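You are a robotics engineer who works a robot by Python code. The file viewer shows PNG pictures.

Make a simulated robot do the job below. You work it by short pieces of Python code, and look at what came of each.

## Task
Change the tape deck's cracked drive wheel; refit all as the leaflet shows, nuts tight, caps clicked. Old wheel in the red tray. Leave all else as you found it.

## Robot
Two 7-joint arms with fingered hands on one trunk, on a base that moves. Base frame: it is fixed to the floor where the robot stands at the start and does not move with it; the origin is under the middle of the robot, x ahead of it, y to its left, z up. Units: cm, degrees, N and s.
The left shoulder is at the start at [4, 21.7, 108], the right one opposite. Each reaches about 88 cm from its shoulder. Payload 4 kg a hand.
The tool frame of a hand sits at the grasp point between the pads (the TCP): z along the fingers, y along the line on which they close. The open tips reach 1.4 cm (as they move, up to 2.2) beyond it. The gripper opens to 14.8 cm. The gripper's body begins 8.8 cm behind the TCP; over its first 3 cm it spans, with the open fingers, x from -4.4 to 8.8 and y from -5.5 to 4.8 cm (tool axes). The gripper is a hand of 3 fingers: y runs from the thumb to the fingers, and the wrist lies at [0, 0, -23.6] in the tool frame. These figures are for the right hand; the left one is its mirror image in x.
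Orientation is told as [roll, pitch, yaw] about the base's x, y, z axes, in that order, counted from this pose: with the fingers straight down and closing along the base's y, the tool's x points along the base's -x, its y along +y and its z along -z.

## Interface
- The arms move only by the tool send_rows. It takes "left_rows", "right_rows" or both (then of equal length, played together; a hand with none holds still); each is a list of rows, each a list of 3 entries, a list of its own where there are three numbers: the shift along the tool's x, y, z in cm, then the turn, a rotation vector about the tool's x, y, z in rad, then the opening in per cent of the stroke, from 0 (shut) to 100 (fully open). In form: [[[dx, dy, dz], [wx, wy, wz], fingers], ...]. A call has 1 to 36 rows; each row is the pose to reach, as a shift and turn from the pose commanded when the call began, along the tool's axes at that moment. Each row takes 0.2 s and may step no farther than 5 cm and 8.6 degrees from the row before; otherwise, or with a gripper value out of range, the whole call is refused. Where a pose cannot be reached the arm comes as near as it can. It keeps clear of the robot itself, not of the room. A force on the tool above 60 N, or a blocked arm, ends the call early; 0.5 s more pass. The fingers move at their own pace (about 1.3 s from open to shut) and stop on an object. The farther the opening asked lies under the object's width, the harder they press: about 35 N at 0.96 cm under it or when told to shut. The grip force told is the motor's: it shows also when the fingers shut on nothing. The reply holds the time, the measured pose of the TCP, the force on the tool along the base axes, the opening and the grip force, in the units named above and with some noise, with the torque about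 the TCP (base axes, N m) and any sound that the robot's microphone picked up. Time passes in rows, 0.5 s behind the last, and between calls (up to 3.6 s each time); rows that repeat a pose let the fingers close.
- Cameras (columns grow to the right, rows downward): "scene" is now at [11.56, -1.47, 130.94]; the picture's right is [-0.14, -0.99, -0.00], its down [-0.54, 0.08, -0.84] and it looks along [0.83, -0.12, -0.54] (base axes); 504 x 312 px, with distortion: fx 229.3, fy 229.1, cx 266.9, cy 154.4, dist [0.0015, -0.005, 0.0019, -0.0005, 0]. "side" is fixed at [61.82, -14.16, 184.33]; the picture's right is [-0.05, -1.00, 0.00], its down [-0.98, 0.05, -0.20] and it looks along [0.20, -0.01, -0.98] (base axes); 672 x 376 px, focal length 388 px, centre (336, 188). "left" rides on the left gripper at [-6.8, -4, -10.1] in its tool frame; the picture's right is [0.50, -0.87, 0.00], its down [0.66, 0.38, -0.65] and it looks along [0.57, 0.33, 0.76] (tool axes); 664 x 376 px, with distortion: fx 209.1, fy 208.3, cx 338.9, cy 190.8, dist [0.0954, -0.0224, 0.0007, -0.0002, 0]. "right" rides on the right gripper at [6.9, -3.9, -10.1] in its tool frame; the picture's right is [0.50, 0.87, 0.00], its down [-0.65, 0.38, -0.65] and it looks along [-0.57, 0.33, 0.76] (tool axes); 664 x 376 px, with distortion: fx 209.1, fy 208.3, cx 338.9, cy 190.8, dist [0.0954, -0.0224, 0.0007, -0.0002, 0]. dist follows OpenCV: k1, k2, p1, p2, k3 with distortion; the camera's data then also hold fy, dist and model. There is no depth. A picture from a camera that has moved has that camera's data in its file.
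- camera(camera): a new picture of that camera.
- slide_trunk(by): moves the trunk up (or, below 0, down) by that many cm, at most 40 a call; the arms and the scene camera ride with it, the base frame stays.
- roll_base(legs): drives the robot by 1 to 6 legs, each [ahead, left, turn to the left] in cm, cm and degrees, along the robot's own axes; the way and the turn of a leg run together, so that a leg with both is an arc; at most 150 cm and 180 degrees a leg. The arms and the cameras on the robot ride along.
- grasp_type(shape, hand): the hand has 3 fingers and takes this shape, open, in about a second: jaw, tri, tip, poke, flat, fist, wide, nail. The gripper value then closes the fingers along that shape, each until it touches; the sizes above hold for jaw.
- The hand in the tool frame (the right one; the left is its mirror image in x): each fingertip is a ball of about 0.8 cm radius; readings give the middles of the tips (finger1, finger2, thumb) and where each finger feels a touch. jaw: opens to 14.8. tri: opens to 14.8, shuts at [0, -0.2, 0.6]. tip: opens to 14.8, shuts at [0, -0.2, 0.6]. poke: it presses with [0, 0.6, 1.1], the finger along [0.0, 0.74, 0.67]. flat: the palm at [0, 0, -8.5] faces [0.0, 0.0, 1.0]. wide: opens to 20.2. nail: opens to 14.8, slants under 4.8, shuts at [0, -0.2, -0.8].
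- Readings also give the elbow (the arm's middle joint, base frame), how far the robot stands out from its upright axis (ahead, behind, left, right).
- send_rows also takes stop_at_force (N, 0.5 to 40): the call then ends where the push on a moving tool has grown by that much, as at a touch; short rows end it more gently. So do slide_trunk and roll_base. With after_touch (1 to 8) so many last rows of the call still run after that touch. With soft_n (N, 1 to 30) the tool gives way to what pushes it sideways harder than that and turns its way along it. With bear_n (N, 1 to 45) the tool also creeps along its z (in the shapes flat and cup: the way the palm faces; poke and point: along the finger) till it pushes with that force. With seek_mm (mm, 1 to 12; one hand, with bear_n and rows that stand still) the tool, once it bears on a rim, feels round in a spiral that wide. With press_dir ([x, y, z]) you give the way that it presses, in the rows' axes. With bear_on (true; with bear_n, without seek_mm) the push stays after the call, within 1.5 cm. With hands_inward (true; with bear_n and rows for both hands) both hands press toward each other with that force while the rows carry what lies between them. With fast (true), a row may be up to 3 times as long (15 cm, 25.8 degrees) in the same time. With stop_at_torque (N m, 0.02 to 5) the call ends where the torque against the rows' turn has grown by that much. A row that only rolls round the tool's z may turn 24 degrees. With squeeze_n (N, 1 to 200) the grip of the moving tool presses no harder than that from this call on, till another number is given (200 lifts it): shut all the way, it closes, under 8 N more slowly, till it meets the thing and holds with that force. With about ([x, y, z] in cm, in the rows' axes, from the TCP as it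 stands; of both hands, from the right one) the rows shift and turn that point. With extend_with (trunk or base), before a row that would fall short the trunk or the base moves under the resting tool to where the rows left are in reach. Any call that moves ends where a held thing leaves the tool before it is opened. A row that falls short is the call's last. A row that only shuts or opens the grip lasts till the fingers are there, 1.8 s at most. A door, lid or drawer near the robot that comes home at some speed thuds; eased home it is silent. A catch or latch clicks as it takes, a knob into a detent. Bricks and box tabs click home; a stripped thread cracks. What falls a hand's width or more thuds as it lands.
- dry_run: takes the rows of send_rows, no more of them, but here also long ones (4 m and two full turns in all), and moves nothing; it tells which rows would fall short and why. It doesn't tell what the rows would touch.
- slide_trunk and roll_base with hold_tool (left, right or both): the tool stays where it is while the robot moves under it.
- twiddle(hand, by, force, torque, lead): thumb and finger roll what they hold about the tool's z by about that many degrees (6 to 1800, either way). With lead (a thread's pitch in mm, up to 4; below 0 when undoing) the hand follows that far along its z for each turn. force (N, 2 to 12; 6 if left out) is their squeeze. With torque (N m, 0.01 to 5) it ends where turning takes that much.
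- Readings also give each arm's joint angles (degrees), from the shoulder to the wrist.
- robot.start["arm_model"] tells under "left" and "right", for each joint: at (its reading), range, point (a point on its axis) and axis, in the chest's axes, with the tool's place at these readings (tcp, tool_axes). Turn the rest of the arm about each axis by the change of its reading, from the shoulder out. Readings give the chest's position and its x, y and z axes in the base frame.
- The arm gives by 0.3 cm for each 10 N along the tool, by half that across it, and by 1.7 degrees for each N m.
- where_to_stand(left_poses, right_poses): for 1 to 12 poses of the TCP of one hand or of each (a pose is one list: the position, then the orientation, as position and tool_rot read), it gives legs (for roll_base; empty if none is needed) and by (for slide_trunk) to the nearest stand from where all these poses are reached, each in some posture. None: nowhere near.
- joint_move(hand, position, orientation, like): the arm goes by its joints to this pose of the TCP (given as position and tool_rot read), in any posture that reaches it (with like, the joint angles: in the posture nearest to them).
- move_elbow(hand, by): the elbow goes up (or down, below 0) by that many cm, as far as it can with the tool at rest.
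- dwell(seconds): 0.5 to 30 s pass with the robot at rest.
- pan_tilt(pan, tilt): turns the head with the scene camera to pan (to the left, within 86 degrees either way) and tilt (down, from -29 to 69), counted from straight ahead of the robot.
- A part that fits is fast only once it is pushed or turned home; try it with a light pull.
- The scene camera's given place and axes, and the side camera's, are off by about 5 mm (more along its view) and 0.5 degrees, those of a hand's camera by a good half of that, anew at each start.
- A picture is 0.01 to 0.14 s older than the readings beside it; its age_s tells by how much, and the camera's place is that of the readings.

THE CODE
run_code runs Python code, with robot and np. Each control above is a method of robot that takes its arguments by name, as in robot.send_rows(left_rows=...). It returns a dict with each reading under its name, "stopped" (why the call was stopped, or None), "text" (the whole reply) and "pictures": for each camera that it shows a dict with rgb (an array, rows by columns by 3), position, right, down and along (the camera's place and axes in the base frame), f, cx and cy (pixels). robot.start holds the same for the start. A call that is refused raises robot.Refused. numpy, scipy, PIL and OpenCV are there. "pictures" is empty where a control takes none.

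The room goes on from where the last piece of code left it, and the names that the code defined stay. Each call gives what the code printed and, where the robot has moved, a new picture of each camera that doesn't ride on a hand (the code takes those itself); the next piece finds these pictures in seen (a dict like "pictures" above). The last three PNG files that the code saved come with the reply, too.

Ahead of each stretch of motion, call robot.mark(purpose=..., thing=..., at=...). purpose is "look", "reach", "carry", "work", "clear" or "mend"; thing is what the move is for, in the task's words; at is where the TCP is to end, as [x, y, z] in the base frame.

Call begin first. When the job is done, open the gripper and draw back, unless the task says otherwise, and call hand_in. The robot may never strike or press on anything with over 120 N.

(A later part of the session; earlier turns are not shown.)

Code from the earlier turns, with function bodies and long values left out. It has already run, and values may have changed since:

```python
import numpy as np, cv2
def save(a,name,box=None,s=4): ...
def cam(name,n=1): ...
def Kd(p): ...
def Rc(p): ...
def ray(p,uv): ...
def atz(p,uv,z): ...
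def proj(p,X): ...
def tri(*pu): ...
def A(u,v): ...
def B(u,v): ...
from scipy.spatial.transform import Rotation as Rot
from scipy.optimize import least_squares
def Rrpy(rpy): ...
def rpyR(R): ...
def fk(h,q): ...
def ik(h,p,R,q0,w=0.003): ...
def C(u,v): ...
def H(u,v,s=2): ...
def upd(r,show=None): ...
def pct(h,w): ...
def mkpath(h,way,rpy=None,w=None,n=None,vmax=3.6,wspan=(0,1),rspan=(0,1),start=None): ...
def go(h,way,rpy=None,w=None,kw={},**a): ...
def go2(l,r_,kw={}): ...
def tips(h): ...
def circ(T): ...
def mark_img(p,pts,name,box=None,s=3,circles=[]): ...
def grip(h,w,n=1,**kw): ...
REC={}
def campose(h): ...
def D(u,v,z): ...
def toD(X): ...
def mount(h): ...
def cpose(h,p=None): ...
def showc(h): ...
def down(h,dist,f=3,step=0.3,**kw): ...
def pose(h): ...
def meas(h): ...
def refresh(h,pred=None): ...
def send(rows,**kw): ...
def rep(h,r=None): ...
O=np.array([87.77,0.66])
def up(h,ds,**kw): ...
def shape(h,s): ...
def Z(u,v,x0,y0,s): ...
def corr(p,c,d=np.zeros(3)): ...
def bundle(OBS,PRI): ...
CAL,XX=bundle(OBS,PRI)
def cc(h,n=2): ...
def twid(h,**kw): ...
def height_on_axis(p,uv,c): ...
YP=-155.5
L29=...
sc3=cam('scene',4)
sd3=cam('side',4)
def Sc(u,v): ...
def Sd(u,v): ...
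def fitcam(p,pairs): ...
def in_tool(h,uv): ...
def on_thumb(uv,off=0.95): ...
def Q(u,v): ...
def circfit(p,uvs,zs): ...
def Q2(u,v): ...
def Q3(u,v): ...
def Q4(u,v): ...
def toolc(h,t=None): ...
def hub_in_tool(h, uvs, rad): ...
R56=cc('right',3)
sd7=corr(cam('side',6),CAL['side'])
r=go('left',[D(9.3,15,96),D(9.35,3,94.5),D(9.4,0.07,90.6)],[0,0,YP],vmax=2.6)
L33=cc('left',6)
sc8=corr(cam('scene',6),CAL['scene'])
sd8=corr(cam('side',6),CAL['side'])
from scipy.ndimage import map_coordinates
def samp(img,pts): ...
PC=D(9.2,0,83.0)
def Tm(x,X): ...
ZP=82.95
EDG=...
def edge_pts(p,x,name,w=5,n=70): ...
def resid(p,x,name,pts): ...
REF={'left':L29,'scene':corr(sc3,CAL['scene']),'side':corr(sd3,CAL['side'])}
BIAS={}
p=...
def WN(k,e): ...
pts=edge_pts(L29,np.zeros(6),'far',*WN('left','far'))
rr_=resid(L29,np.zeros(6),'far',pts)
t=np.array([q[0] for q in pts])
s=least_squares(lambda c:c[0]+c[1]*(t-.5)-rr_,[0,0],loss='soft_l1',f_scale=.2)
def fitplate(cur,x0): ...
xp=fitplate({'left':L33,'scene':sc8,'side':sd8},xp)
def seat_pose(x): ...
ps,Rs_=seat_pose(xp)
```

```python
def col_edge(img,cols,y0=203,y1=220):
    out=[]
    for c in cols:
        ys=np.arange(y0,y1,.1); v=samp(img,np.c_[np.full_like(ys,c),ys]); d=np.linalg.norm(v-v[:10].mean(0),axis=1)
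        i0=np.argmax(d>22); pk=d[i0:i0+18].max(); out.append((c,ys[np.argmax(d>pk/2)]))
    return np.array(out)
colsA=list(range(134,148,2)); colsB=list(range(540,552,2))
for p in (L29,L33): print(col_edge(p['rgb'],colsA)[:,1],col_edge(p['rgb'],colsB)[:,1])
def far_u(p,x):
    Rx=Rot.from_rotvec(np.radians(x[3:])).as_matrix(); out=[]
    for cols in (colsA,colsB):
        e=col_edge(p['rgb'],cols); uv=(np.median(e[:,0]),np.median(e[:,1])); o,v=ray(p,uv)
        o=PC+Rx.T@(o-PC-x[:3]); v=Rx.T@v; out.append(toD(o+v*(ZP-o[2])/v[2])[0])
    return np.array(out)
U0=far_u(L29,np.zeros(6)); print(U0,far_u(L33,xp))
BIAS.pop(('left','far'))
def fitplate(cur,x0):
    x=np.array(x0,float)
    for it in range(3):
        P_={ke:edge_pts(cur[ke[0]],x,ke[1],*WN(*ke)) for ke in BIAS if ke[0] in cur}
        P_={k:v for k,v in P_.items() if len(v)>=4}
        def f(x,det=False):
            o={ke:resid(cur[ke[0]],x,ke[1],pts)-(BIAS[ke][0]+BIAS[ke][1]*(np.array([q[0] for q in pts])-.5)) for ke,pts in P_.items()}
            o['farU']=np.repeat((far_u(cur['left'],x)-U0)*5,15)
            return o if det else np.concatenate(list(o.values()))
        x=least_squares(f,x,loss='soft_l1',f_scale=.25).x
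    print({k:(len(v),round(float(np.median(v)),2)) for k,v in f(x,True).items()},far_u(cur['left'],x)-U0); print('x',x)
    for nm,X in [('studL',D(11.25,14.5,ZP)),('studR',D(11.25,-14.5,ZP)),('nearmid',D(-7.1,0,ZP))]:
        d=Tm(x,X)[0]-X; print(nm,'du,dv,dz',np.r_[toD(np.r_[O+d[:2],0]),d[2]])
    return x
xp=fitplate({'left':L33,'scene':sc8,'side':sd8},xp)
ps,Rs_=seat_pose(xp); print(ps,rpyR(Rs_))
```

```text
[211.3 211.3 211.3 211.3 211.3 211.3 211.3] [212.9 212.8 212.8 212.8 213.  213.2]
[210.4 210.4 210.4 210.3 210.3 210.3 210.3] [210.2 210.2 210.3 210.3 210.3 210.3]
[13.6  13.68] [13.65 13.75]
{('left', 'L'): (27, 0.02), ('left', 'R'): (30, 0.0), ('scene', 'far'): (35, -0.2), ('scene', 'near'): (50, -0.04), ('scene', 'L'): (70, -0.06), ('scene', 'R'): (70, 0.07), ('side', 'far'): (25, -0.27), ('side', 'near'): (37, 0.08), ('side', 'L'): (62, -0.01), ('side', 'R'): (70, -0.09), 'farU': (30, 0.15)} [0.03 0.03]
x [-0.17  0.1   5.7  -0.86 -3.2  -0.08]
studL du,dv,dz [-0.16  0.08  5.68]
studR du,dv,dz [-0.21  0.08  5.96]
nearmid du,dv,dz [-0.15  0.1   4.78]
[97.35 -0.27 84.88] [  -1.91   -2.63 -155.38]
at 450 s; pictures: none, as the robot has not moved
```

```python
r=go('left',[ps+[0,0,3.8],ps+[0,0,2.1]],list(rpyR(Rs_)),n=7,rspan=(0,0.6),kw=dict(stop_at_force=3))
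L34=cc('left',4); save(L34['rgb'],'b.png',None,2)
sc9=corr(cam('scene',6),CAL['scene']); sd9=corr(cam('side',6),CAL['side'])
xp=fitplate({'left':L34,'scene':sc9,'side':sd9},[0,0,2.1,0,0,0])
ps2,Rs2=seat_pose(xp); print(ps2,rpyR(Rs2))
save(sc9['rgb'],'a.png',(170,130,330,240),7)
```

```text
left t 452.2 stop: None p [97.61, -0.1, 87.05] F [0.3, -0.8, -5.2] M [-0.04, -0.25, -0.02] w 5.31 g 30.2 tips [[-2.85, 1.48, 0.53], [3.23, 1.77, 0.6], [0.03, -3.18, 0.56]] {'touch': [[-2.58, 1.14, 0.48], [2.77, 1.49, 0.56], [-0.16, -2.8, 0.53]]}
  est left [97.47 -0.19 87.  ] [  -2.08   -2.61 -155.51]
{('left', 'L'): (27, -0.06), ('left', 'R'): (29, -0.07), ('scene', 'far'): (34, -0.15), ('scene', 'near'): (45, -0.02), ('scene', 'L'): (70, 0.06), ('scene', 'R'): (70, 0.09), ('side', 'far'): (39, -0.13), ('side', 'near'): (32, 0.21), ('side', 'L'): (62, 0.06), ('side', 'R'): (67, -0.03), 'farU': (30, 0.61)} [0.06 0.18]
x [ 0.18  0.15  2.12 -0.25  0.06 -0.25]
studL du,dv,dz [0.23 0.16 2.06]
studR du,dv,dz [0.1  0.16 2.19]
nearmid du,dv,dz [0.17 0.24 2.13]
[97.29 -0.35 84.88] [  -2.28   -2.45 -155.25]
at 452 s; pictures: scene, side, b.png, a.png
```

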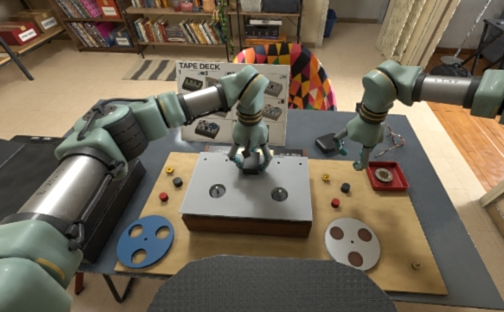

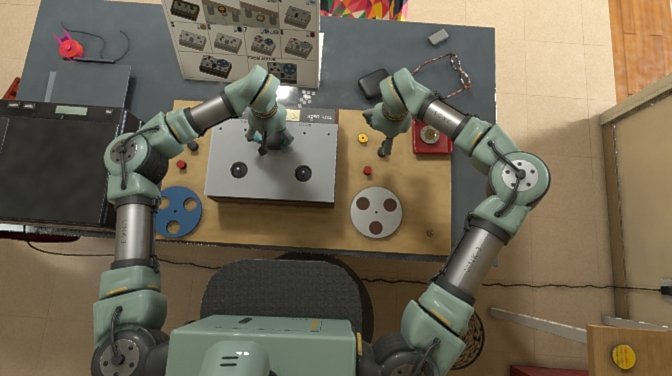

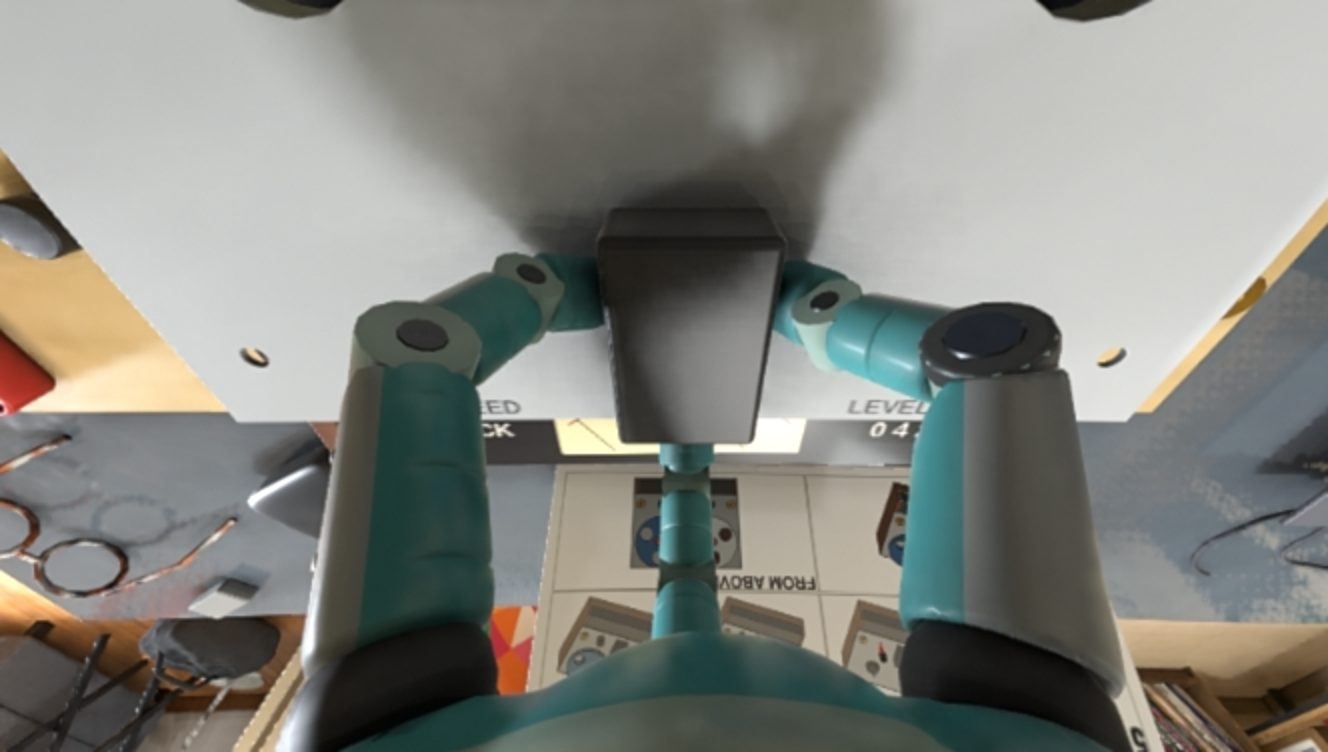

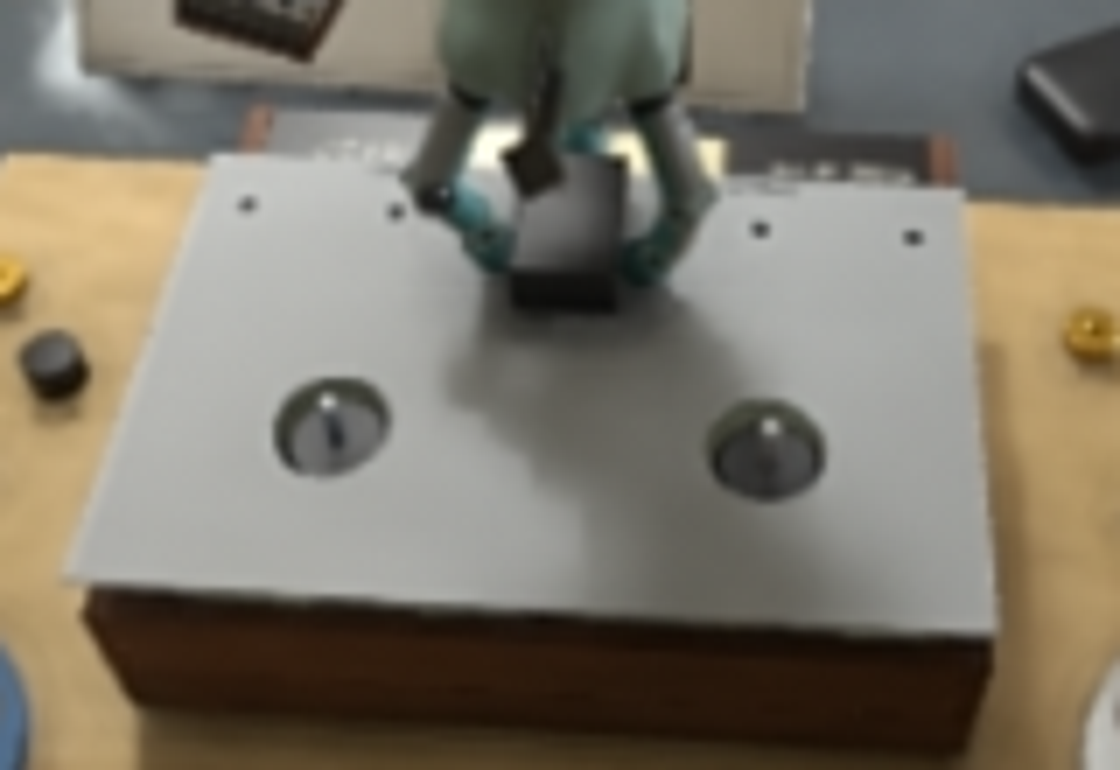

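```python
p,R=pose('left'); rv=[float(x) for x in Rot.from_matrix(R.T@Rs2).as_rotvec()]
tg=np.array([97.29,-0.33,84.88])
rows=[[list(R.T@(tg+[0,0,d]-p)),rv,0] for d in (2.05,1.9,1.7,1.5,1.3,1.1,0.9,0.7,0.5,0.3,0.1,-0.1,-0.25)]
r=send({'left':rows},stop_at_force=4.5)
L35=cc('left',4); save(L35['rgb'],'b.png',None,2)
sc10=corr(cam('scene',6),CAL['scene']); sd10=corr(cam('side',6),CAL['side'])
xp=fitplate({'left':L35,'scene':sc10,'side':sd10},[0,0,pose('left')[0][2]-84.88,0,0,0])
save(sc10['rgb'],'a.png',(170,130,330,240),7)
```

```text
left t 455.6 stop: stopped in row 13 (left hand): the force on the tool changed by as much as was asked; the commanded pose now lies on the row's line, as far along as the tool got p [97.38, -0.53, 84.88] F [-1.0, 1.6, -3.7] M [-0.11, -0.23, -0.1] w 5.28 g 30.0 tips [[-2.85, 1.48, 0.53], [3.19, 1.67, 0.63], [0.03, -3.18, 0.56]] {'stopped in row 13 (left hand)': "the force on the tool changed by as much as was asked; the commanded pose now lies on the row's line, as far along as the tool got", 'touch': [[-2.63, 1.09, 0.62], [2.69, 1.5, 0.63], [-0.18, -2.81, 0.45]]}
  est left [97.36 -0.46 84.87] [  -2.56   -2.6  -154.97]
{('left', 'L'): (26, -0.01), ('left', 'R'): (29, -0.01), ('scene', 'far'): (31, -0.09), ('scene', 'near'): (44, 0.0), ('scene', 'L'): (70, -0.01), ('scene', 'R'): (70, -0.02), ('side', 'far'): (31, -0.22), ('side', 'near'): (33, 0.15), ('side', 'L'): (62, -0.06), ('side', 'R'): (63, -0.07), 'farU': (30, 0.47)} [0.07 0.12]
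x [ 0.03 -0.11 -0.02 -0.1  -0.16  0.04]
studL du,dv,dz [ 0.03 -0.1  -0.03]
studR du,dv,dz [ 0.05 -0.1   0.01]
nearmid du,dv,dz [ 0.04 -0.12 -0.07]
at 456 s; pictures: scene, side, b.png, a.png
```

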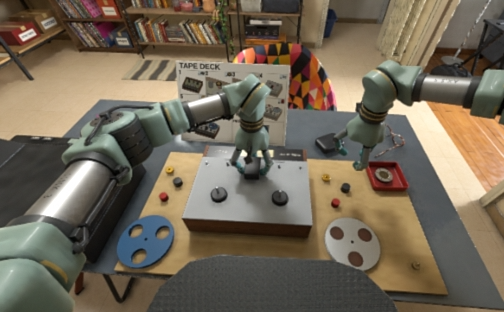

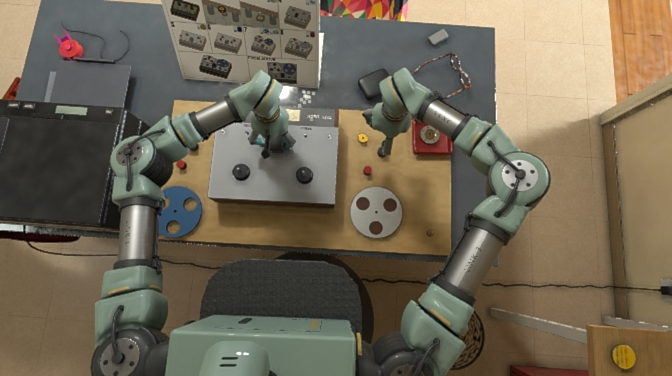

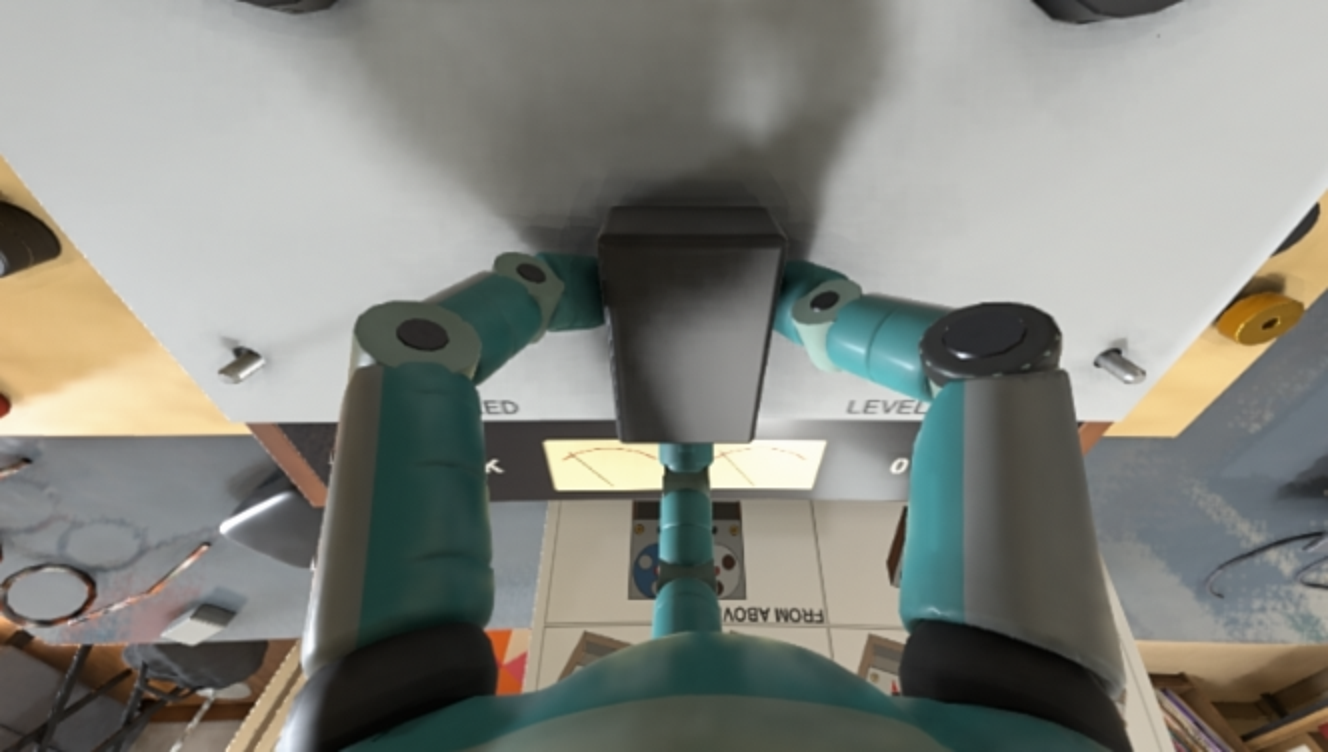

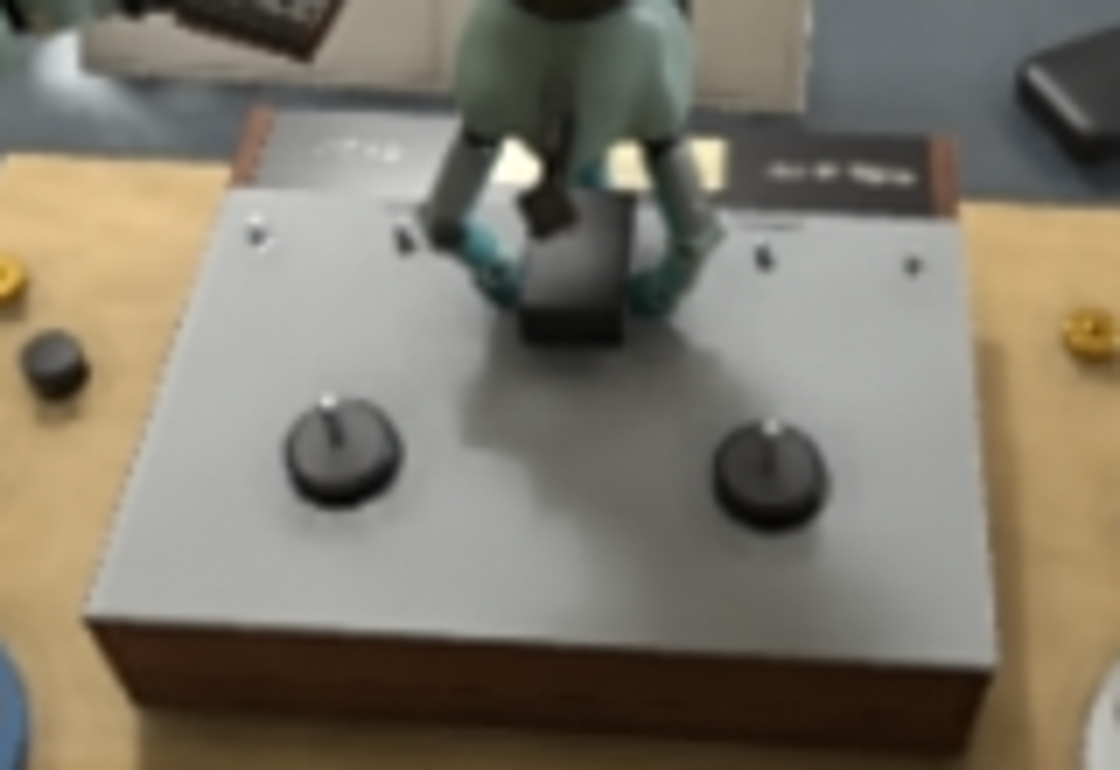

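```python
robot.mark(purpose='clear',thing='top plate',at=list(D(10,4,90)))
p,R=pose('left')
r=send({'left':[[list(R.T@np.array([-0.03,0.08,-0.03])),[0,0,0],pct('left',8.8)]]*5})
L36=cc('left',3); save(L36['rgb'],'c.png',None,1.5)
robot.mark(purpose='reach',thing='right nut',at=[99.5,-24.9,75.85])
shape('right','tip')
robot.mark(purpose='reach',thing='left nut',at=[104.57,29.15,75.85])
p=pose('left')[0]
r=go2(dict(way=[p+[0,0.3,4],D(11.5,14,90),D(13.8,28,86),[104.57,29.15,79]],rpy=[0,0,-116],w=4.2,wspan=(0.15,0.6),rspan=(0.12,0.9)),dict(way=[[99.3,-25.3,84],[99.5,-24.9,79]],rpy=[0,0,144],w=4.2,wspan=(0,0.4)))
L37=cc('left',3); mark_img(L37,[[104.57,29.15,75.45]],'a.png',(200,40,480,280),4)
R58=cc('right',3); mark_img(R58,[[99.5,-24.9,75.45]],'b.png',(200,40,480,280),4)
```

```text
left t 457.8 stop: None p [97.33, -0.42, 84.86] F [0.2, -0.1, -0.6] M [0.0, 0.0, 0.03] w 8.77 g 0.0 tips [[-4.47, 2.48, 0.6], [4.46, 2.56, 0.66], [-0.03, -5.24, 0.66]] {'mean force': [-0.22, -0.05, -0.24]}
  est left [97.28 -0.38 84.83] [  -2.46   -2.4  -155.02]
right t 458.7 stop: None p [95.83, -29.49, 88.91] F [-0.5, -0.5, -0.2] M [0.02, 0.0, 0.01] w 14.49 g 0.0 tips [[7.0, 4.11, 0.66], [-7.02, 4.02, 0.55], [0.02, -8.1, 0.66]] 
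left t 463.2 stop: None p [104.76, 28.95, 78.85] F [0.2, 0.0, 0.0] M [0.0, -0.02, -0.02] w 4.17 g 0.0 tips [[-2.42, 1.36, 0.66], [2.52, 1.44, 0.65], [-0.02, -2.92, 0.57]] 
right t 463.2 stop: None p [99.32, -24.9, 79.02] F [0.3, 0.1, 0.6] M [-0.02, -0.02, -0.02] w 4.17 g 0.1 tips [[2.56, 1.42, 0.59], [-2.54, 1.53, 0.57], [-0.04, -2.91, 0.63]] 
  est left [104.59  29.1   78.92] [   0.04   -0.4  -116.44]
  est right [ 99.41 -24.93  79.03] [  0.05  -0.17 143.74]
at 463 s; pictures: scene, side, c.png, a.png, b.png
```

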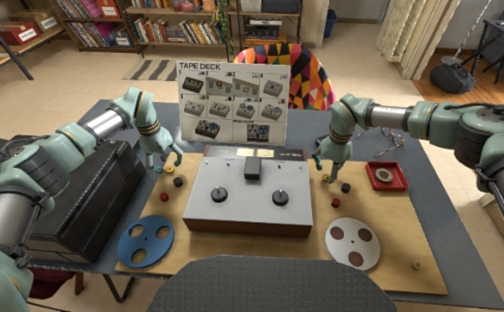

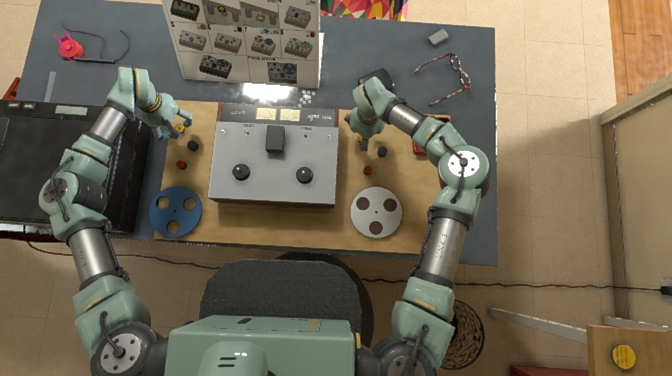

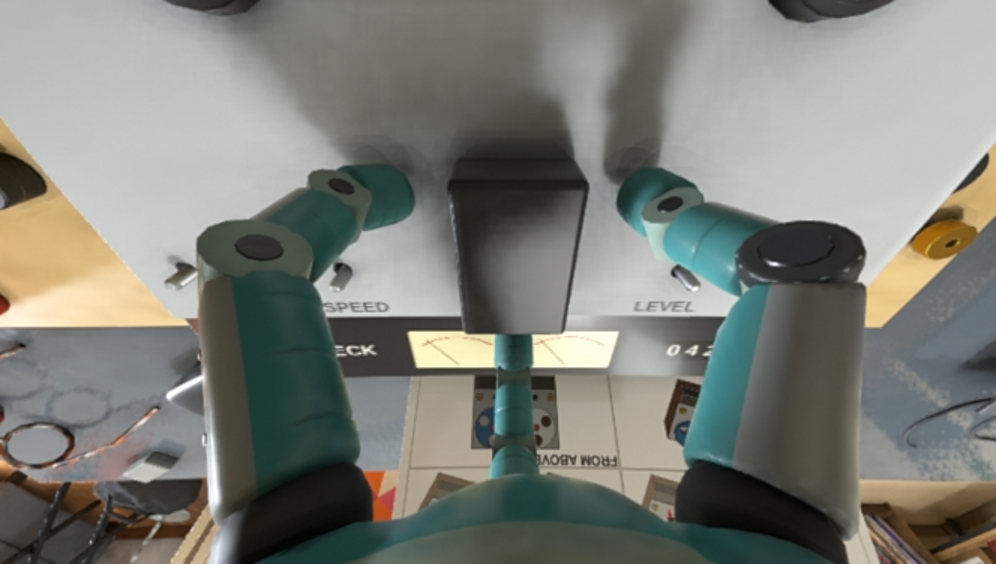

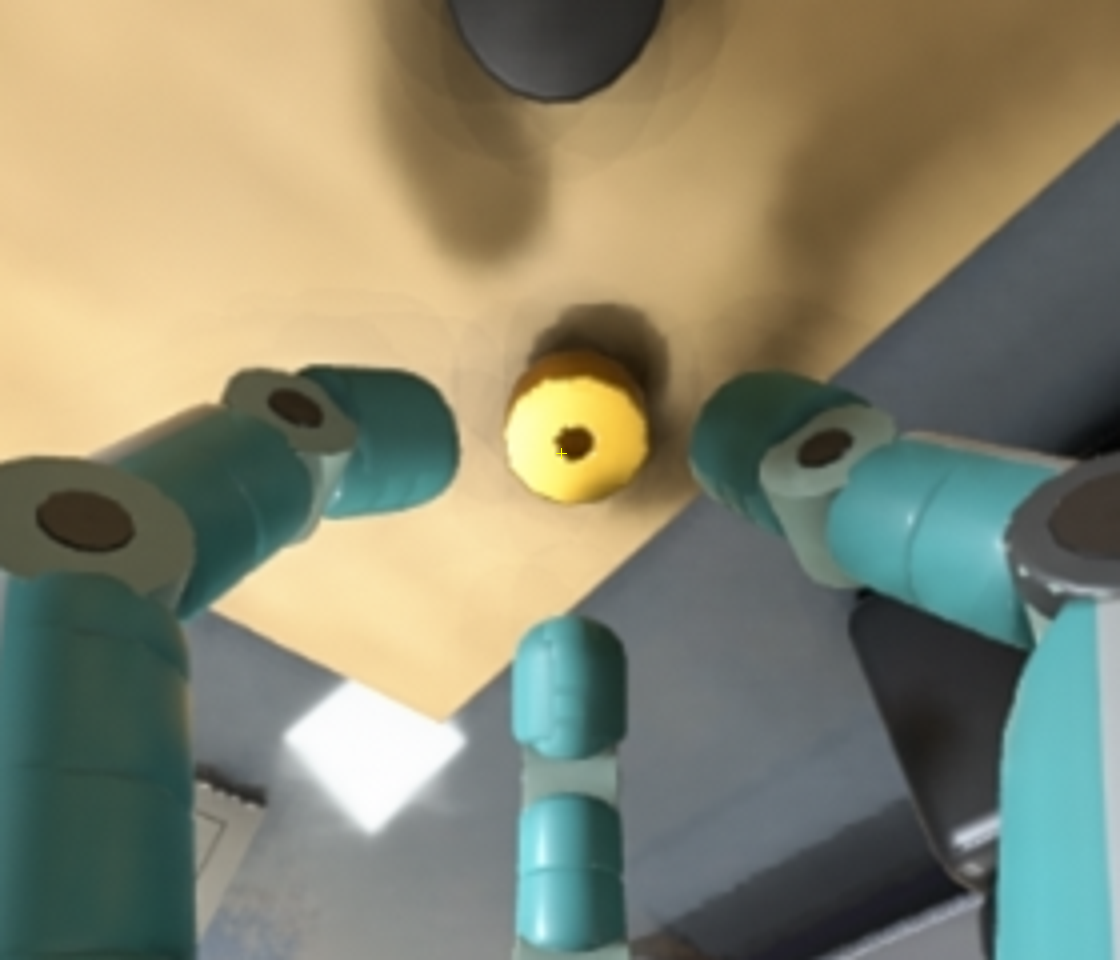

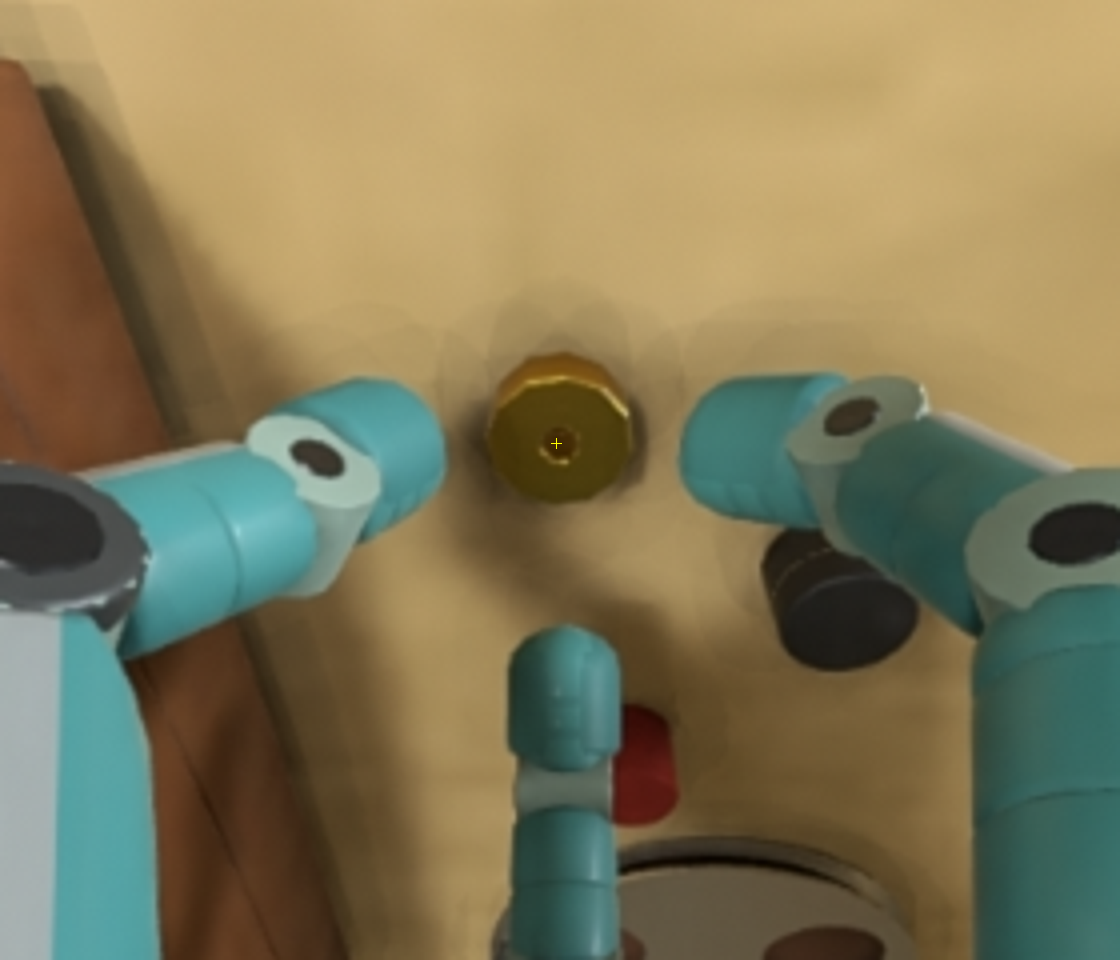

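```python
print(atz(L37,Q4(575-8,442+3),75.45),atz(R58,Q4(559,444),75.45))
r=go2(dict(way=[[104.47,29.12,75.85]],rpy=[0,0,-116],n=None) if False else dict(way=[[104.47,29.12,75.85]],rpy=[0,0,-116]),dict(way=[[99.5,-24.93,75.85]],rpy=[0,0,144]),kw=dict(stop_at_force=3))
r=send({'left':[[[0,0,0],[0,0,0],0]]*2,'right':[[[0,0,0],[0,0,0],0]]*2},squeeze_n=10)
print(toolc('left'),toolc('right'))
L38=cc('left',3); R59=cc('right',3)
SL=np.array([100.28,14.17]); SR=np.array([97.55,-14.9])
robot.mark(purpose='carry',thing='nuts',at=[*SL,85.2])
pl=pose('left')[0]; pr=pose('right')[0]
r=go2(dict(way=[pl+[-0.2,-0.3,5],[103,24,87],[100.5,15,88.6],[*SL,87.3]],rpy=[0,0,-116]),dict(way=[pr+[0,0,5],[98.8,-22.5,87],[97.7,-15.5,88.6],[*SR,87.3]],rpy=[0,0,144]))
print(toolc('left'),toolc('right'))
L39=cc('left',4); mark_img(L39,[[*SL,83.05],[*SL,84.1]],'a.png',(260,90,420,230),7)
R60=cc('right',4); mark_img(R60,[[*SR,83.05],[*SR,84.1]],'b.png',(260,90,420,230),7)
```

```text
[104.37  29.15  75.45] [ 99.46 -24.96  75.45]
left t 464.9 stop: None p [104.67, 29.09, 75.85] F [0.4, -0.4, -0.3] M [0.0, -0.01, -0.03] w 4.17 g 0.1 tips [[-2.42, 1.36, 0.66], [2.52, 1.44, 0.65], [-0.02, -2.92, 0.57]] 
right t 464.9 stop: None p [99.51, -24.82, 75.94] F [0.1, -0.2, 0.8] M [-0.01, -0.03, 0.01] w 4.17 g 0.0 tips [[2.56, 1.42, 0.59], [-2.54, 1.53, 0.57], [-0.04, -2.91, 0.63]] 
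  est left [104.52  29.12  75.83] [  -0.19   -0.02 -115.92]
  est right [ 99.5  -24.89  75.91] [ -0.09   0.2  144.33]
left t 466.6 stop: None p [104.66, 29.09, 75.86] F [1.0, -0.1, 0.1] M [0.01, -0.04, 0.02] w 2.22 g 9.8 tips [[-1.47, 0.76, 0.57], [1.7, 0.93, 0.6], [-0.03, -1.92, 0.57]] {'mean force': [0.14, -0.1, 0.09], 'touch': [[-1.04, 0.62, 0.64], [1.21, 0.7, 0.62], [-0.09, -1.26, 0.55]]}
right t 466.6 stop: None p [99.47, -24.77, 75.96] F [-0.5, -0.3, -0.8] M [0.02, 0.04, 0.01] w 2.16 g 7.0 tips [[1.55, 0.85, 0.53], [-1.54, 0.89, 0.56], [0.0, -1.78, 0.57]] {'mean force': [-0.15, 0.03, 0.0], 'touch': [[1.05, 0.7, 0.56], [-1.16, 0.6, 0.55], [-0.04, -1.15, 0.63]]}
  est left [104.53  29.12  75.83] [  -0.14   -0.01 -115.92]
  est right [ 99.47 -24.84  75.95] [ -0.1    0.22 144.33]
[ 0.17 -0.09] [-0.01 -0.  ]
left t 469.2 stop: None p [100.22, 14.24, 87.24] F [1.0, -0.4, -1.0] M [-0.01, 0.0, 0.0] w 2.22 g 10.1 tips [[-1.54, 0.9, 0.64], [1.7, 0.93, 0.6], [-0.02, -1.78, 0.42]] {'touch': [[-0.94, 0.58, 0.58], [1.19, 0.71, 0.71], [-0.1, -1.31, 0.49]]}
right t 469.2 stop: None p [97.49, -14.99, 87.33] F [-1.0, -0.1, -0.6] M [-0.03, 0.02, 0.03] w 2.02 g 7.9 tips [[1.28, 0.65, 0.55], [-1.54, 0.89, 0.56], [-0.05, -1.7, 0.64]] {'touch': [[1.04, 0.71, 1.27], [-1.27, 0.56, 0.67], [-0.06, -1.14, 0.58]]}
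  est left [100.15  14.2   87.27] [  -0.04    0.19 -115.88]
  est right [ 97.51 -14.98  87.3 ] [  0.15  -0.15 144.31]
[0.09 0.05] [-0.2  -0.06]
at 469 s; pictures: scene, side, a.png, b.png
```

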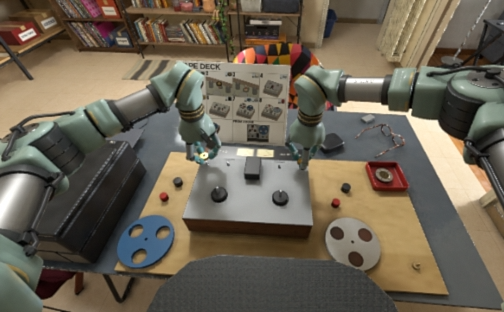

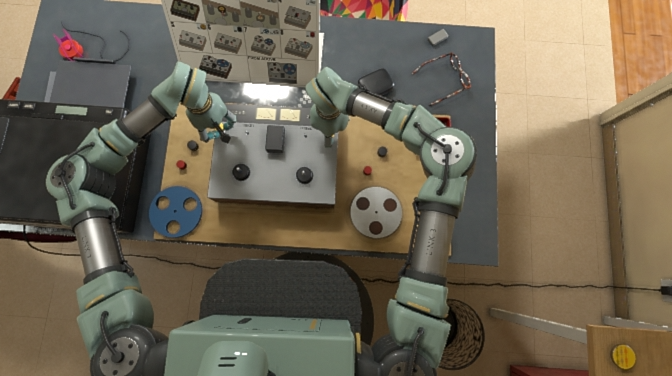

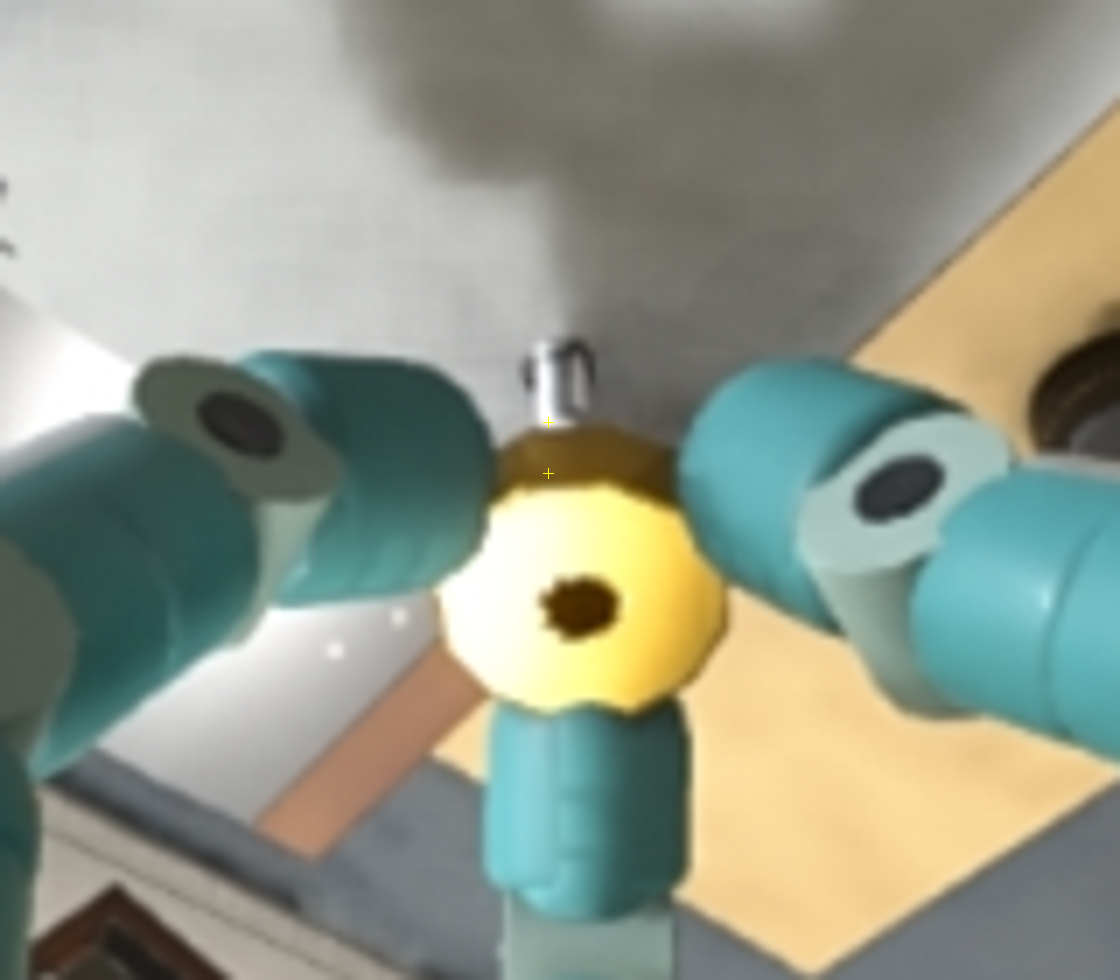

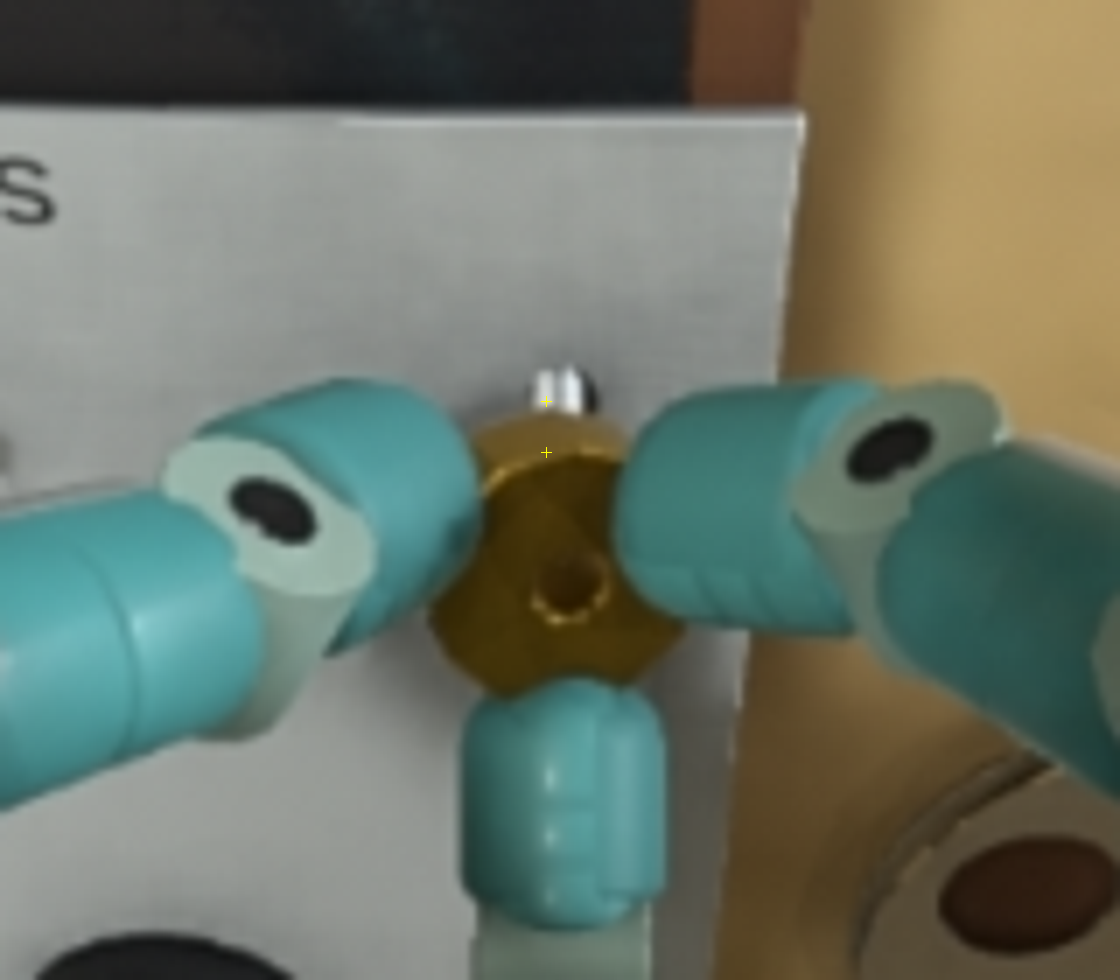

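```python
robot.mark(purpose='mend',thing='right nut',at=list(D(7,-12.8,84.6)))
r=go('right',[D(8,-13.2,87),D(7,-12.8,85.9)],[0,0,144],n=6,kw=dict(stop_at_force=2.5))
if r['stopped'] is None: r=down('right',1.4,f=2.5,step=0.15)
R61=cc('right',3); save(R61['rgb'],'a.png',(260,90,420,230),6)
```

```text
right t 471.6 stop: None p [93.48, -12.8, 85.86] F [0.2, 0.2, -0.5] M [-0.02, -0.01, 0.02] w 2.06 g 8.6 tips [[1.24, 0.62, 0.42], [-1.54, 0.89, 0.56], [-0.02, -1.76, 0.58]] {'touch': [[1.08, 0.64, 1.27], [-1.14, 0.59, 0.69], [-0.12, -1.19, 0.6]]}
  est right [ 93.53 -12.79  85.84] [  0.     0.24 143.68]
right t 473.4 stop: stopped in row 6 (right hand): the force on the tool changed by as much as was asked; the commanded pose now lies on the row's line, as far along as the tool got p [93.49, -12.68, 85.35] F [-1.0, -0.6, 1.3] M [-0.01, 0.03, 0.0] w 2.05 g 10.5 tips [[1.24, 0.62, 0.42], [-1.59, 0.81, 0.61], [-0.02, -1.76, 0.58]] {'stopped in row 6 (right hand)': "the force on the tool changed by as much as was asked; the commanded pose now lies on the row's line, as far along as the tool got", 'touch': [[0.98, 0.72, 1.35], [-1.23, 0.54, 0.69], [-0.16, -1.23, 0.59]]}
  est right [ 93.56 -12.69  85.32] [ -0.02   0.29 143.64]
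at 473 s; pictures: scene, side, a.png
```

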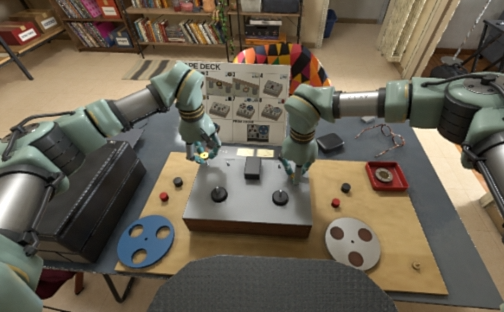

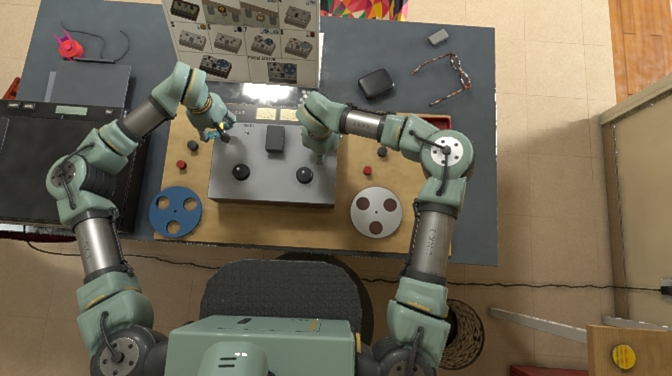

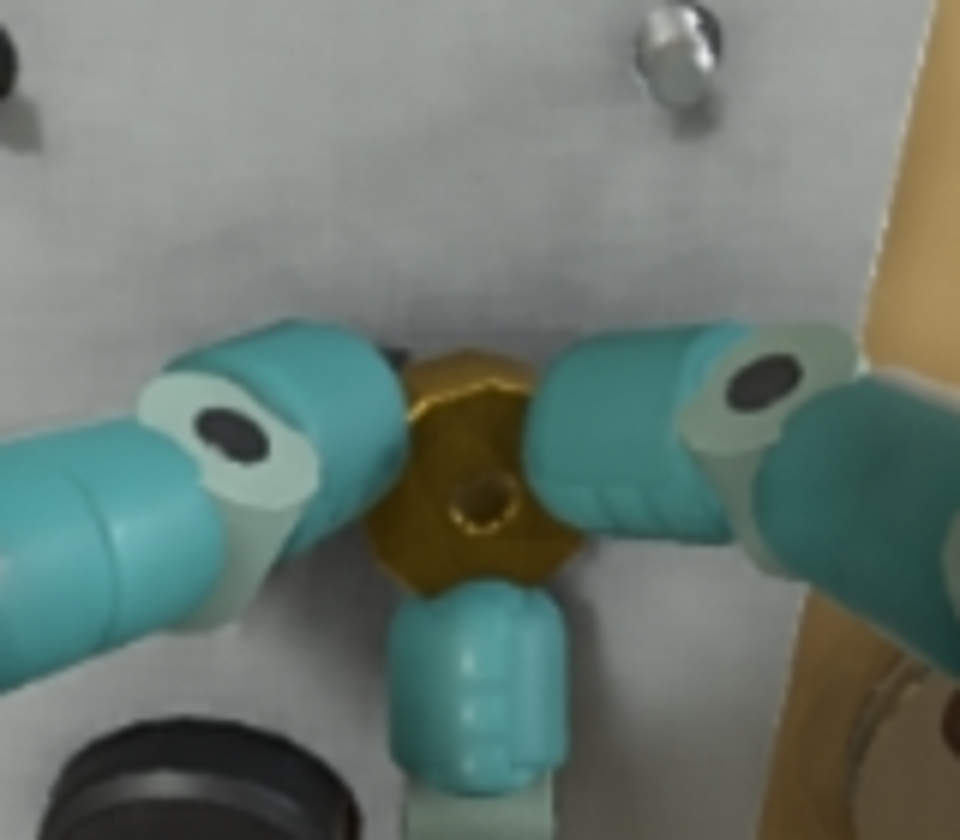

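```python
o=pct('right',4.4)
r=send({'right':[[[0,0,0],[0,0,0],o]]})
R62=cc('right',3); mark_img(R62,[[93.56,-12.69,84.25]],'a.png',(260,90,420,230),6)
```

```text
right t 474.9 stop: None p [93.49, -12.65, 85.31] F [-0.8, -0.5, -0.9] M [-0.04, 0.01, 0.01] w 4.21 g 0.1 tips [[2.56, 1.54, 0.56], [-2.56, 1.56, 0.56], [0.09, -3.01, 0.61]] {'mean force': [-0.11, 0.06, 0.35]}
  est right [ 93.57 -12.67  85.3 ] [ -0.03   0.28 143.65]
at 475 s; pictures: scene, side, a.png
```

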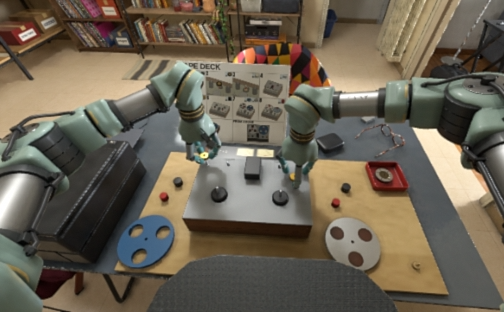

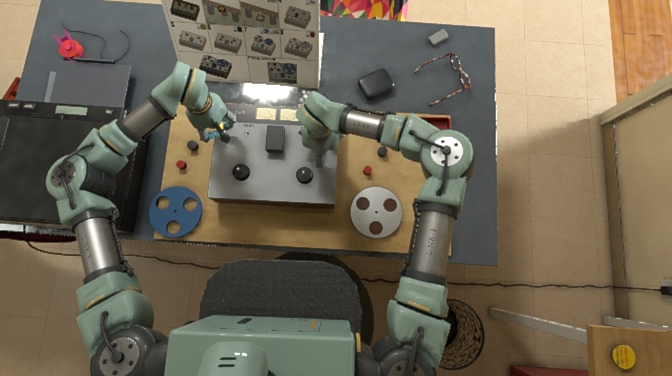

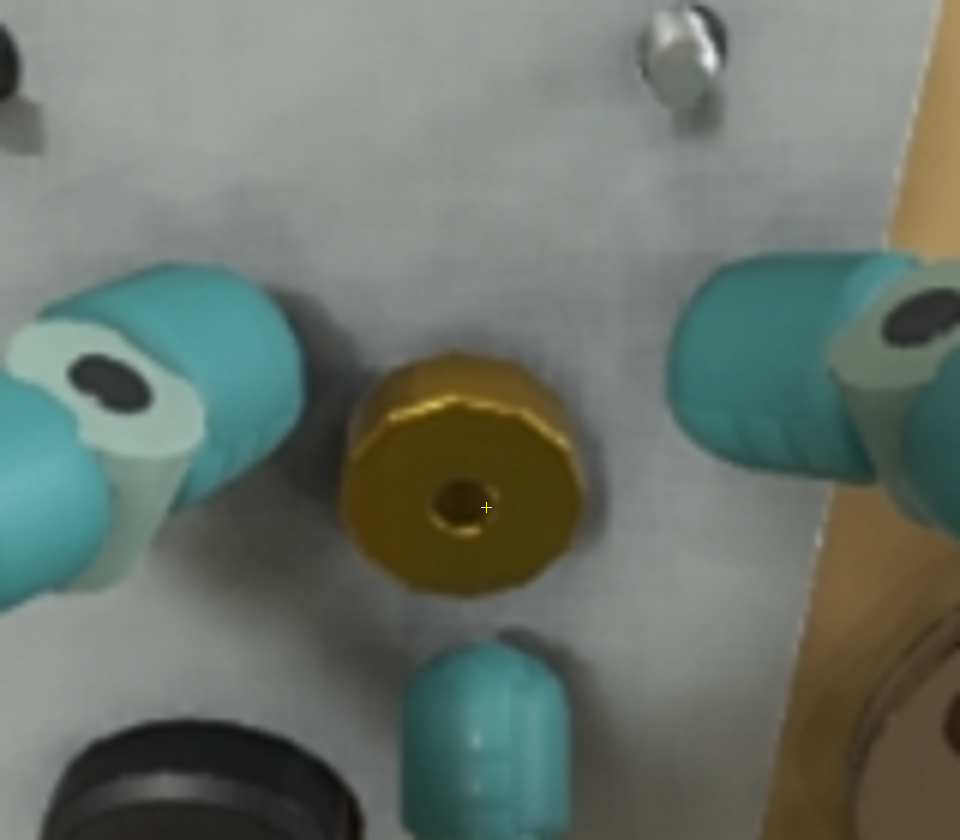

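```python
X=atz(R62,Z(464,505,260,90,6),84.25); print(X)
p,R=pose('right'); tgt=np.array([93.6,-12.47])
rows=[[list(R.T@(np.r_[tgt,z]-p)),[0,0,0],pct('right',3.8)] for z in (85.1,84.85,84.7,84.58,84.48,84.4)]
r=send({'right':rows},stop_at_force=2)
r=grip('right',0,n=2,squeeze_n=8); print(toolc('right'))
R63=cc('right',3); save(R63['rgb'],'a.png',(260,90,420,230),6)
robot.mark(purpose='carry',thing='right nut',at=[*SR,85.1])
p=pose('right')[0]
r=go('right',[p+[0.1,0,1.8],[96,-14,87.0],[*SR,86.9]],[0,0,144],n=8); print(toolc('right'))
R64=cc('right',4); mark_img(R64,[[*SR,83.05],[*SR,84.1]],'b.png',(260,90,420,230),6)
```

```text
[ 93.61 -12.46  84.25]
right t 476.4 stop: None p [93.66, -12.69, 84.52] F [-0.4, -0.3, 2.3] M [0.03, 0.07, -0.01] w 3.65 g 0.0 tips [[2.35, 1.27, 0.61], [-2.26, 1.28, 0.55], [0.01, -2.73, 0.55]] {'touch': [None, [-2.33, 1.17, 1.49], None]}
  est right [ 93.65 -12.57  84.49] [ -0.01   0.25 143.7 ]
right t 478.2 stop: None p [93.67, -12.69, 84.47] F [1.1, 1.0, 1.9] M [0.06, -0.07, 0.0] w 2.25 g 8.1 tips [[1.48, 0.82, 0.55], [-1.64, 0.96, 0.54], [0.01, -1.82, 0.59]] {'mean force': [-0.21, 0.24, 2.01], 'touch': [[1.15, 0.54, 0.47], [-1.15, 0.56, 0.51], [-0.14, -1.47, 0.86]]}
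  est right [ 93.67 -12.61  84.5 ] [ -0.12   0.27 143.7 ]
[-0.12 -0.02]
right t 480.4 stop: None p [97.63, -14.75, 86.72] F [0.7, -1.0, -0.3] M [0.0, 0.02, 0.01] w 2.25 g 7.8 tips [[1.48, 0.82, 0.55], [-1.64, 0.96, 0.54], [0.01, -1.82, 0.59]] {'touch': [[1.08, 0.54, 0.51], [-1.23, 0.54, 0.48], [0.03, -1.31, 0.61]]}
  est right [ 97.59 -14.81  86.79] [ -0.01  -0.   143.74]
[-0.12 -0.02]
at 480 s; pictures: scene, side, a.png, b.png
```

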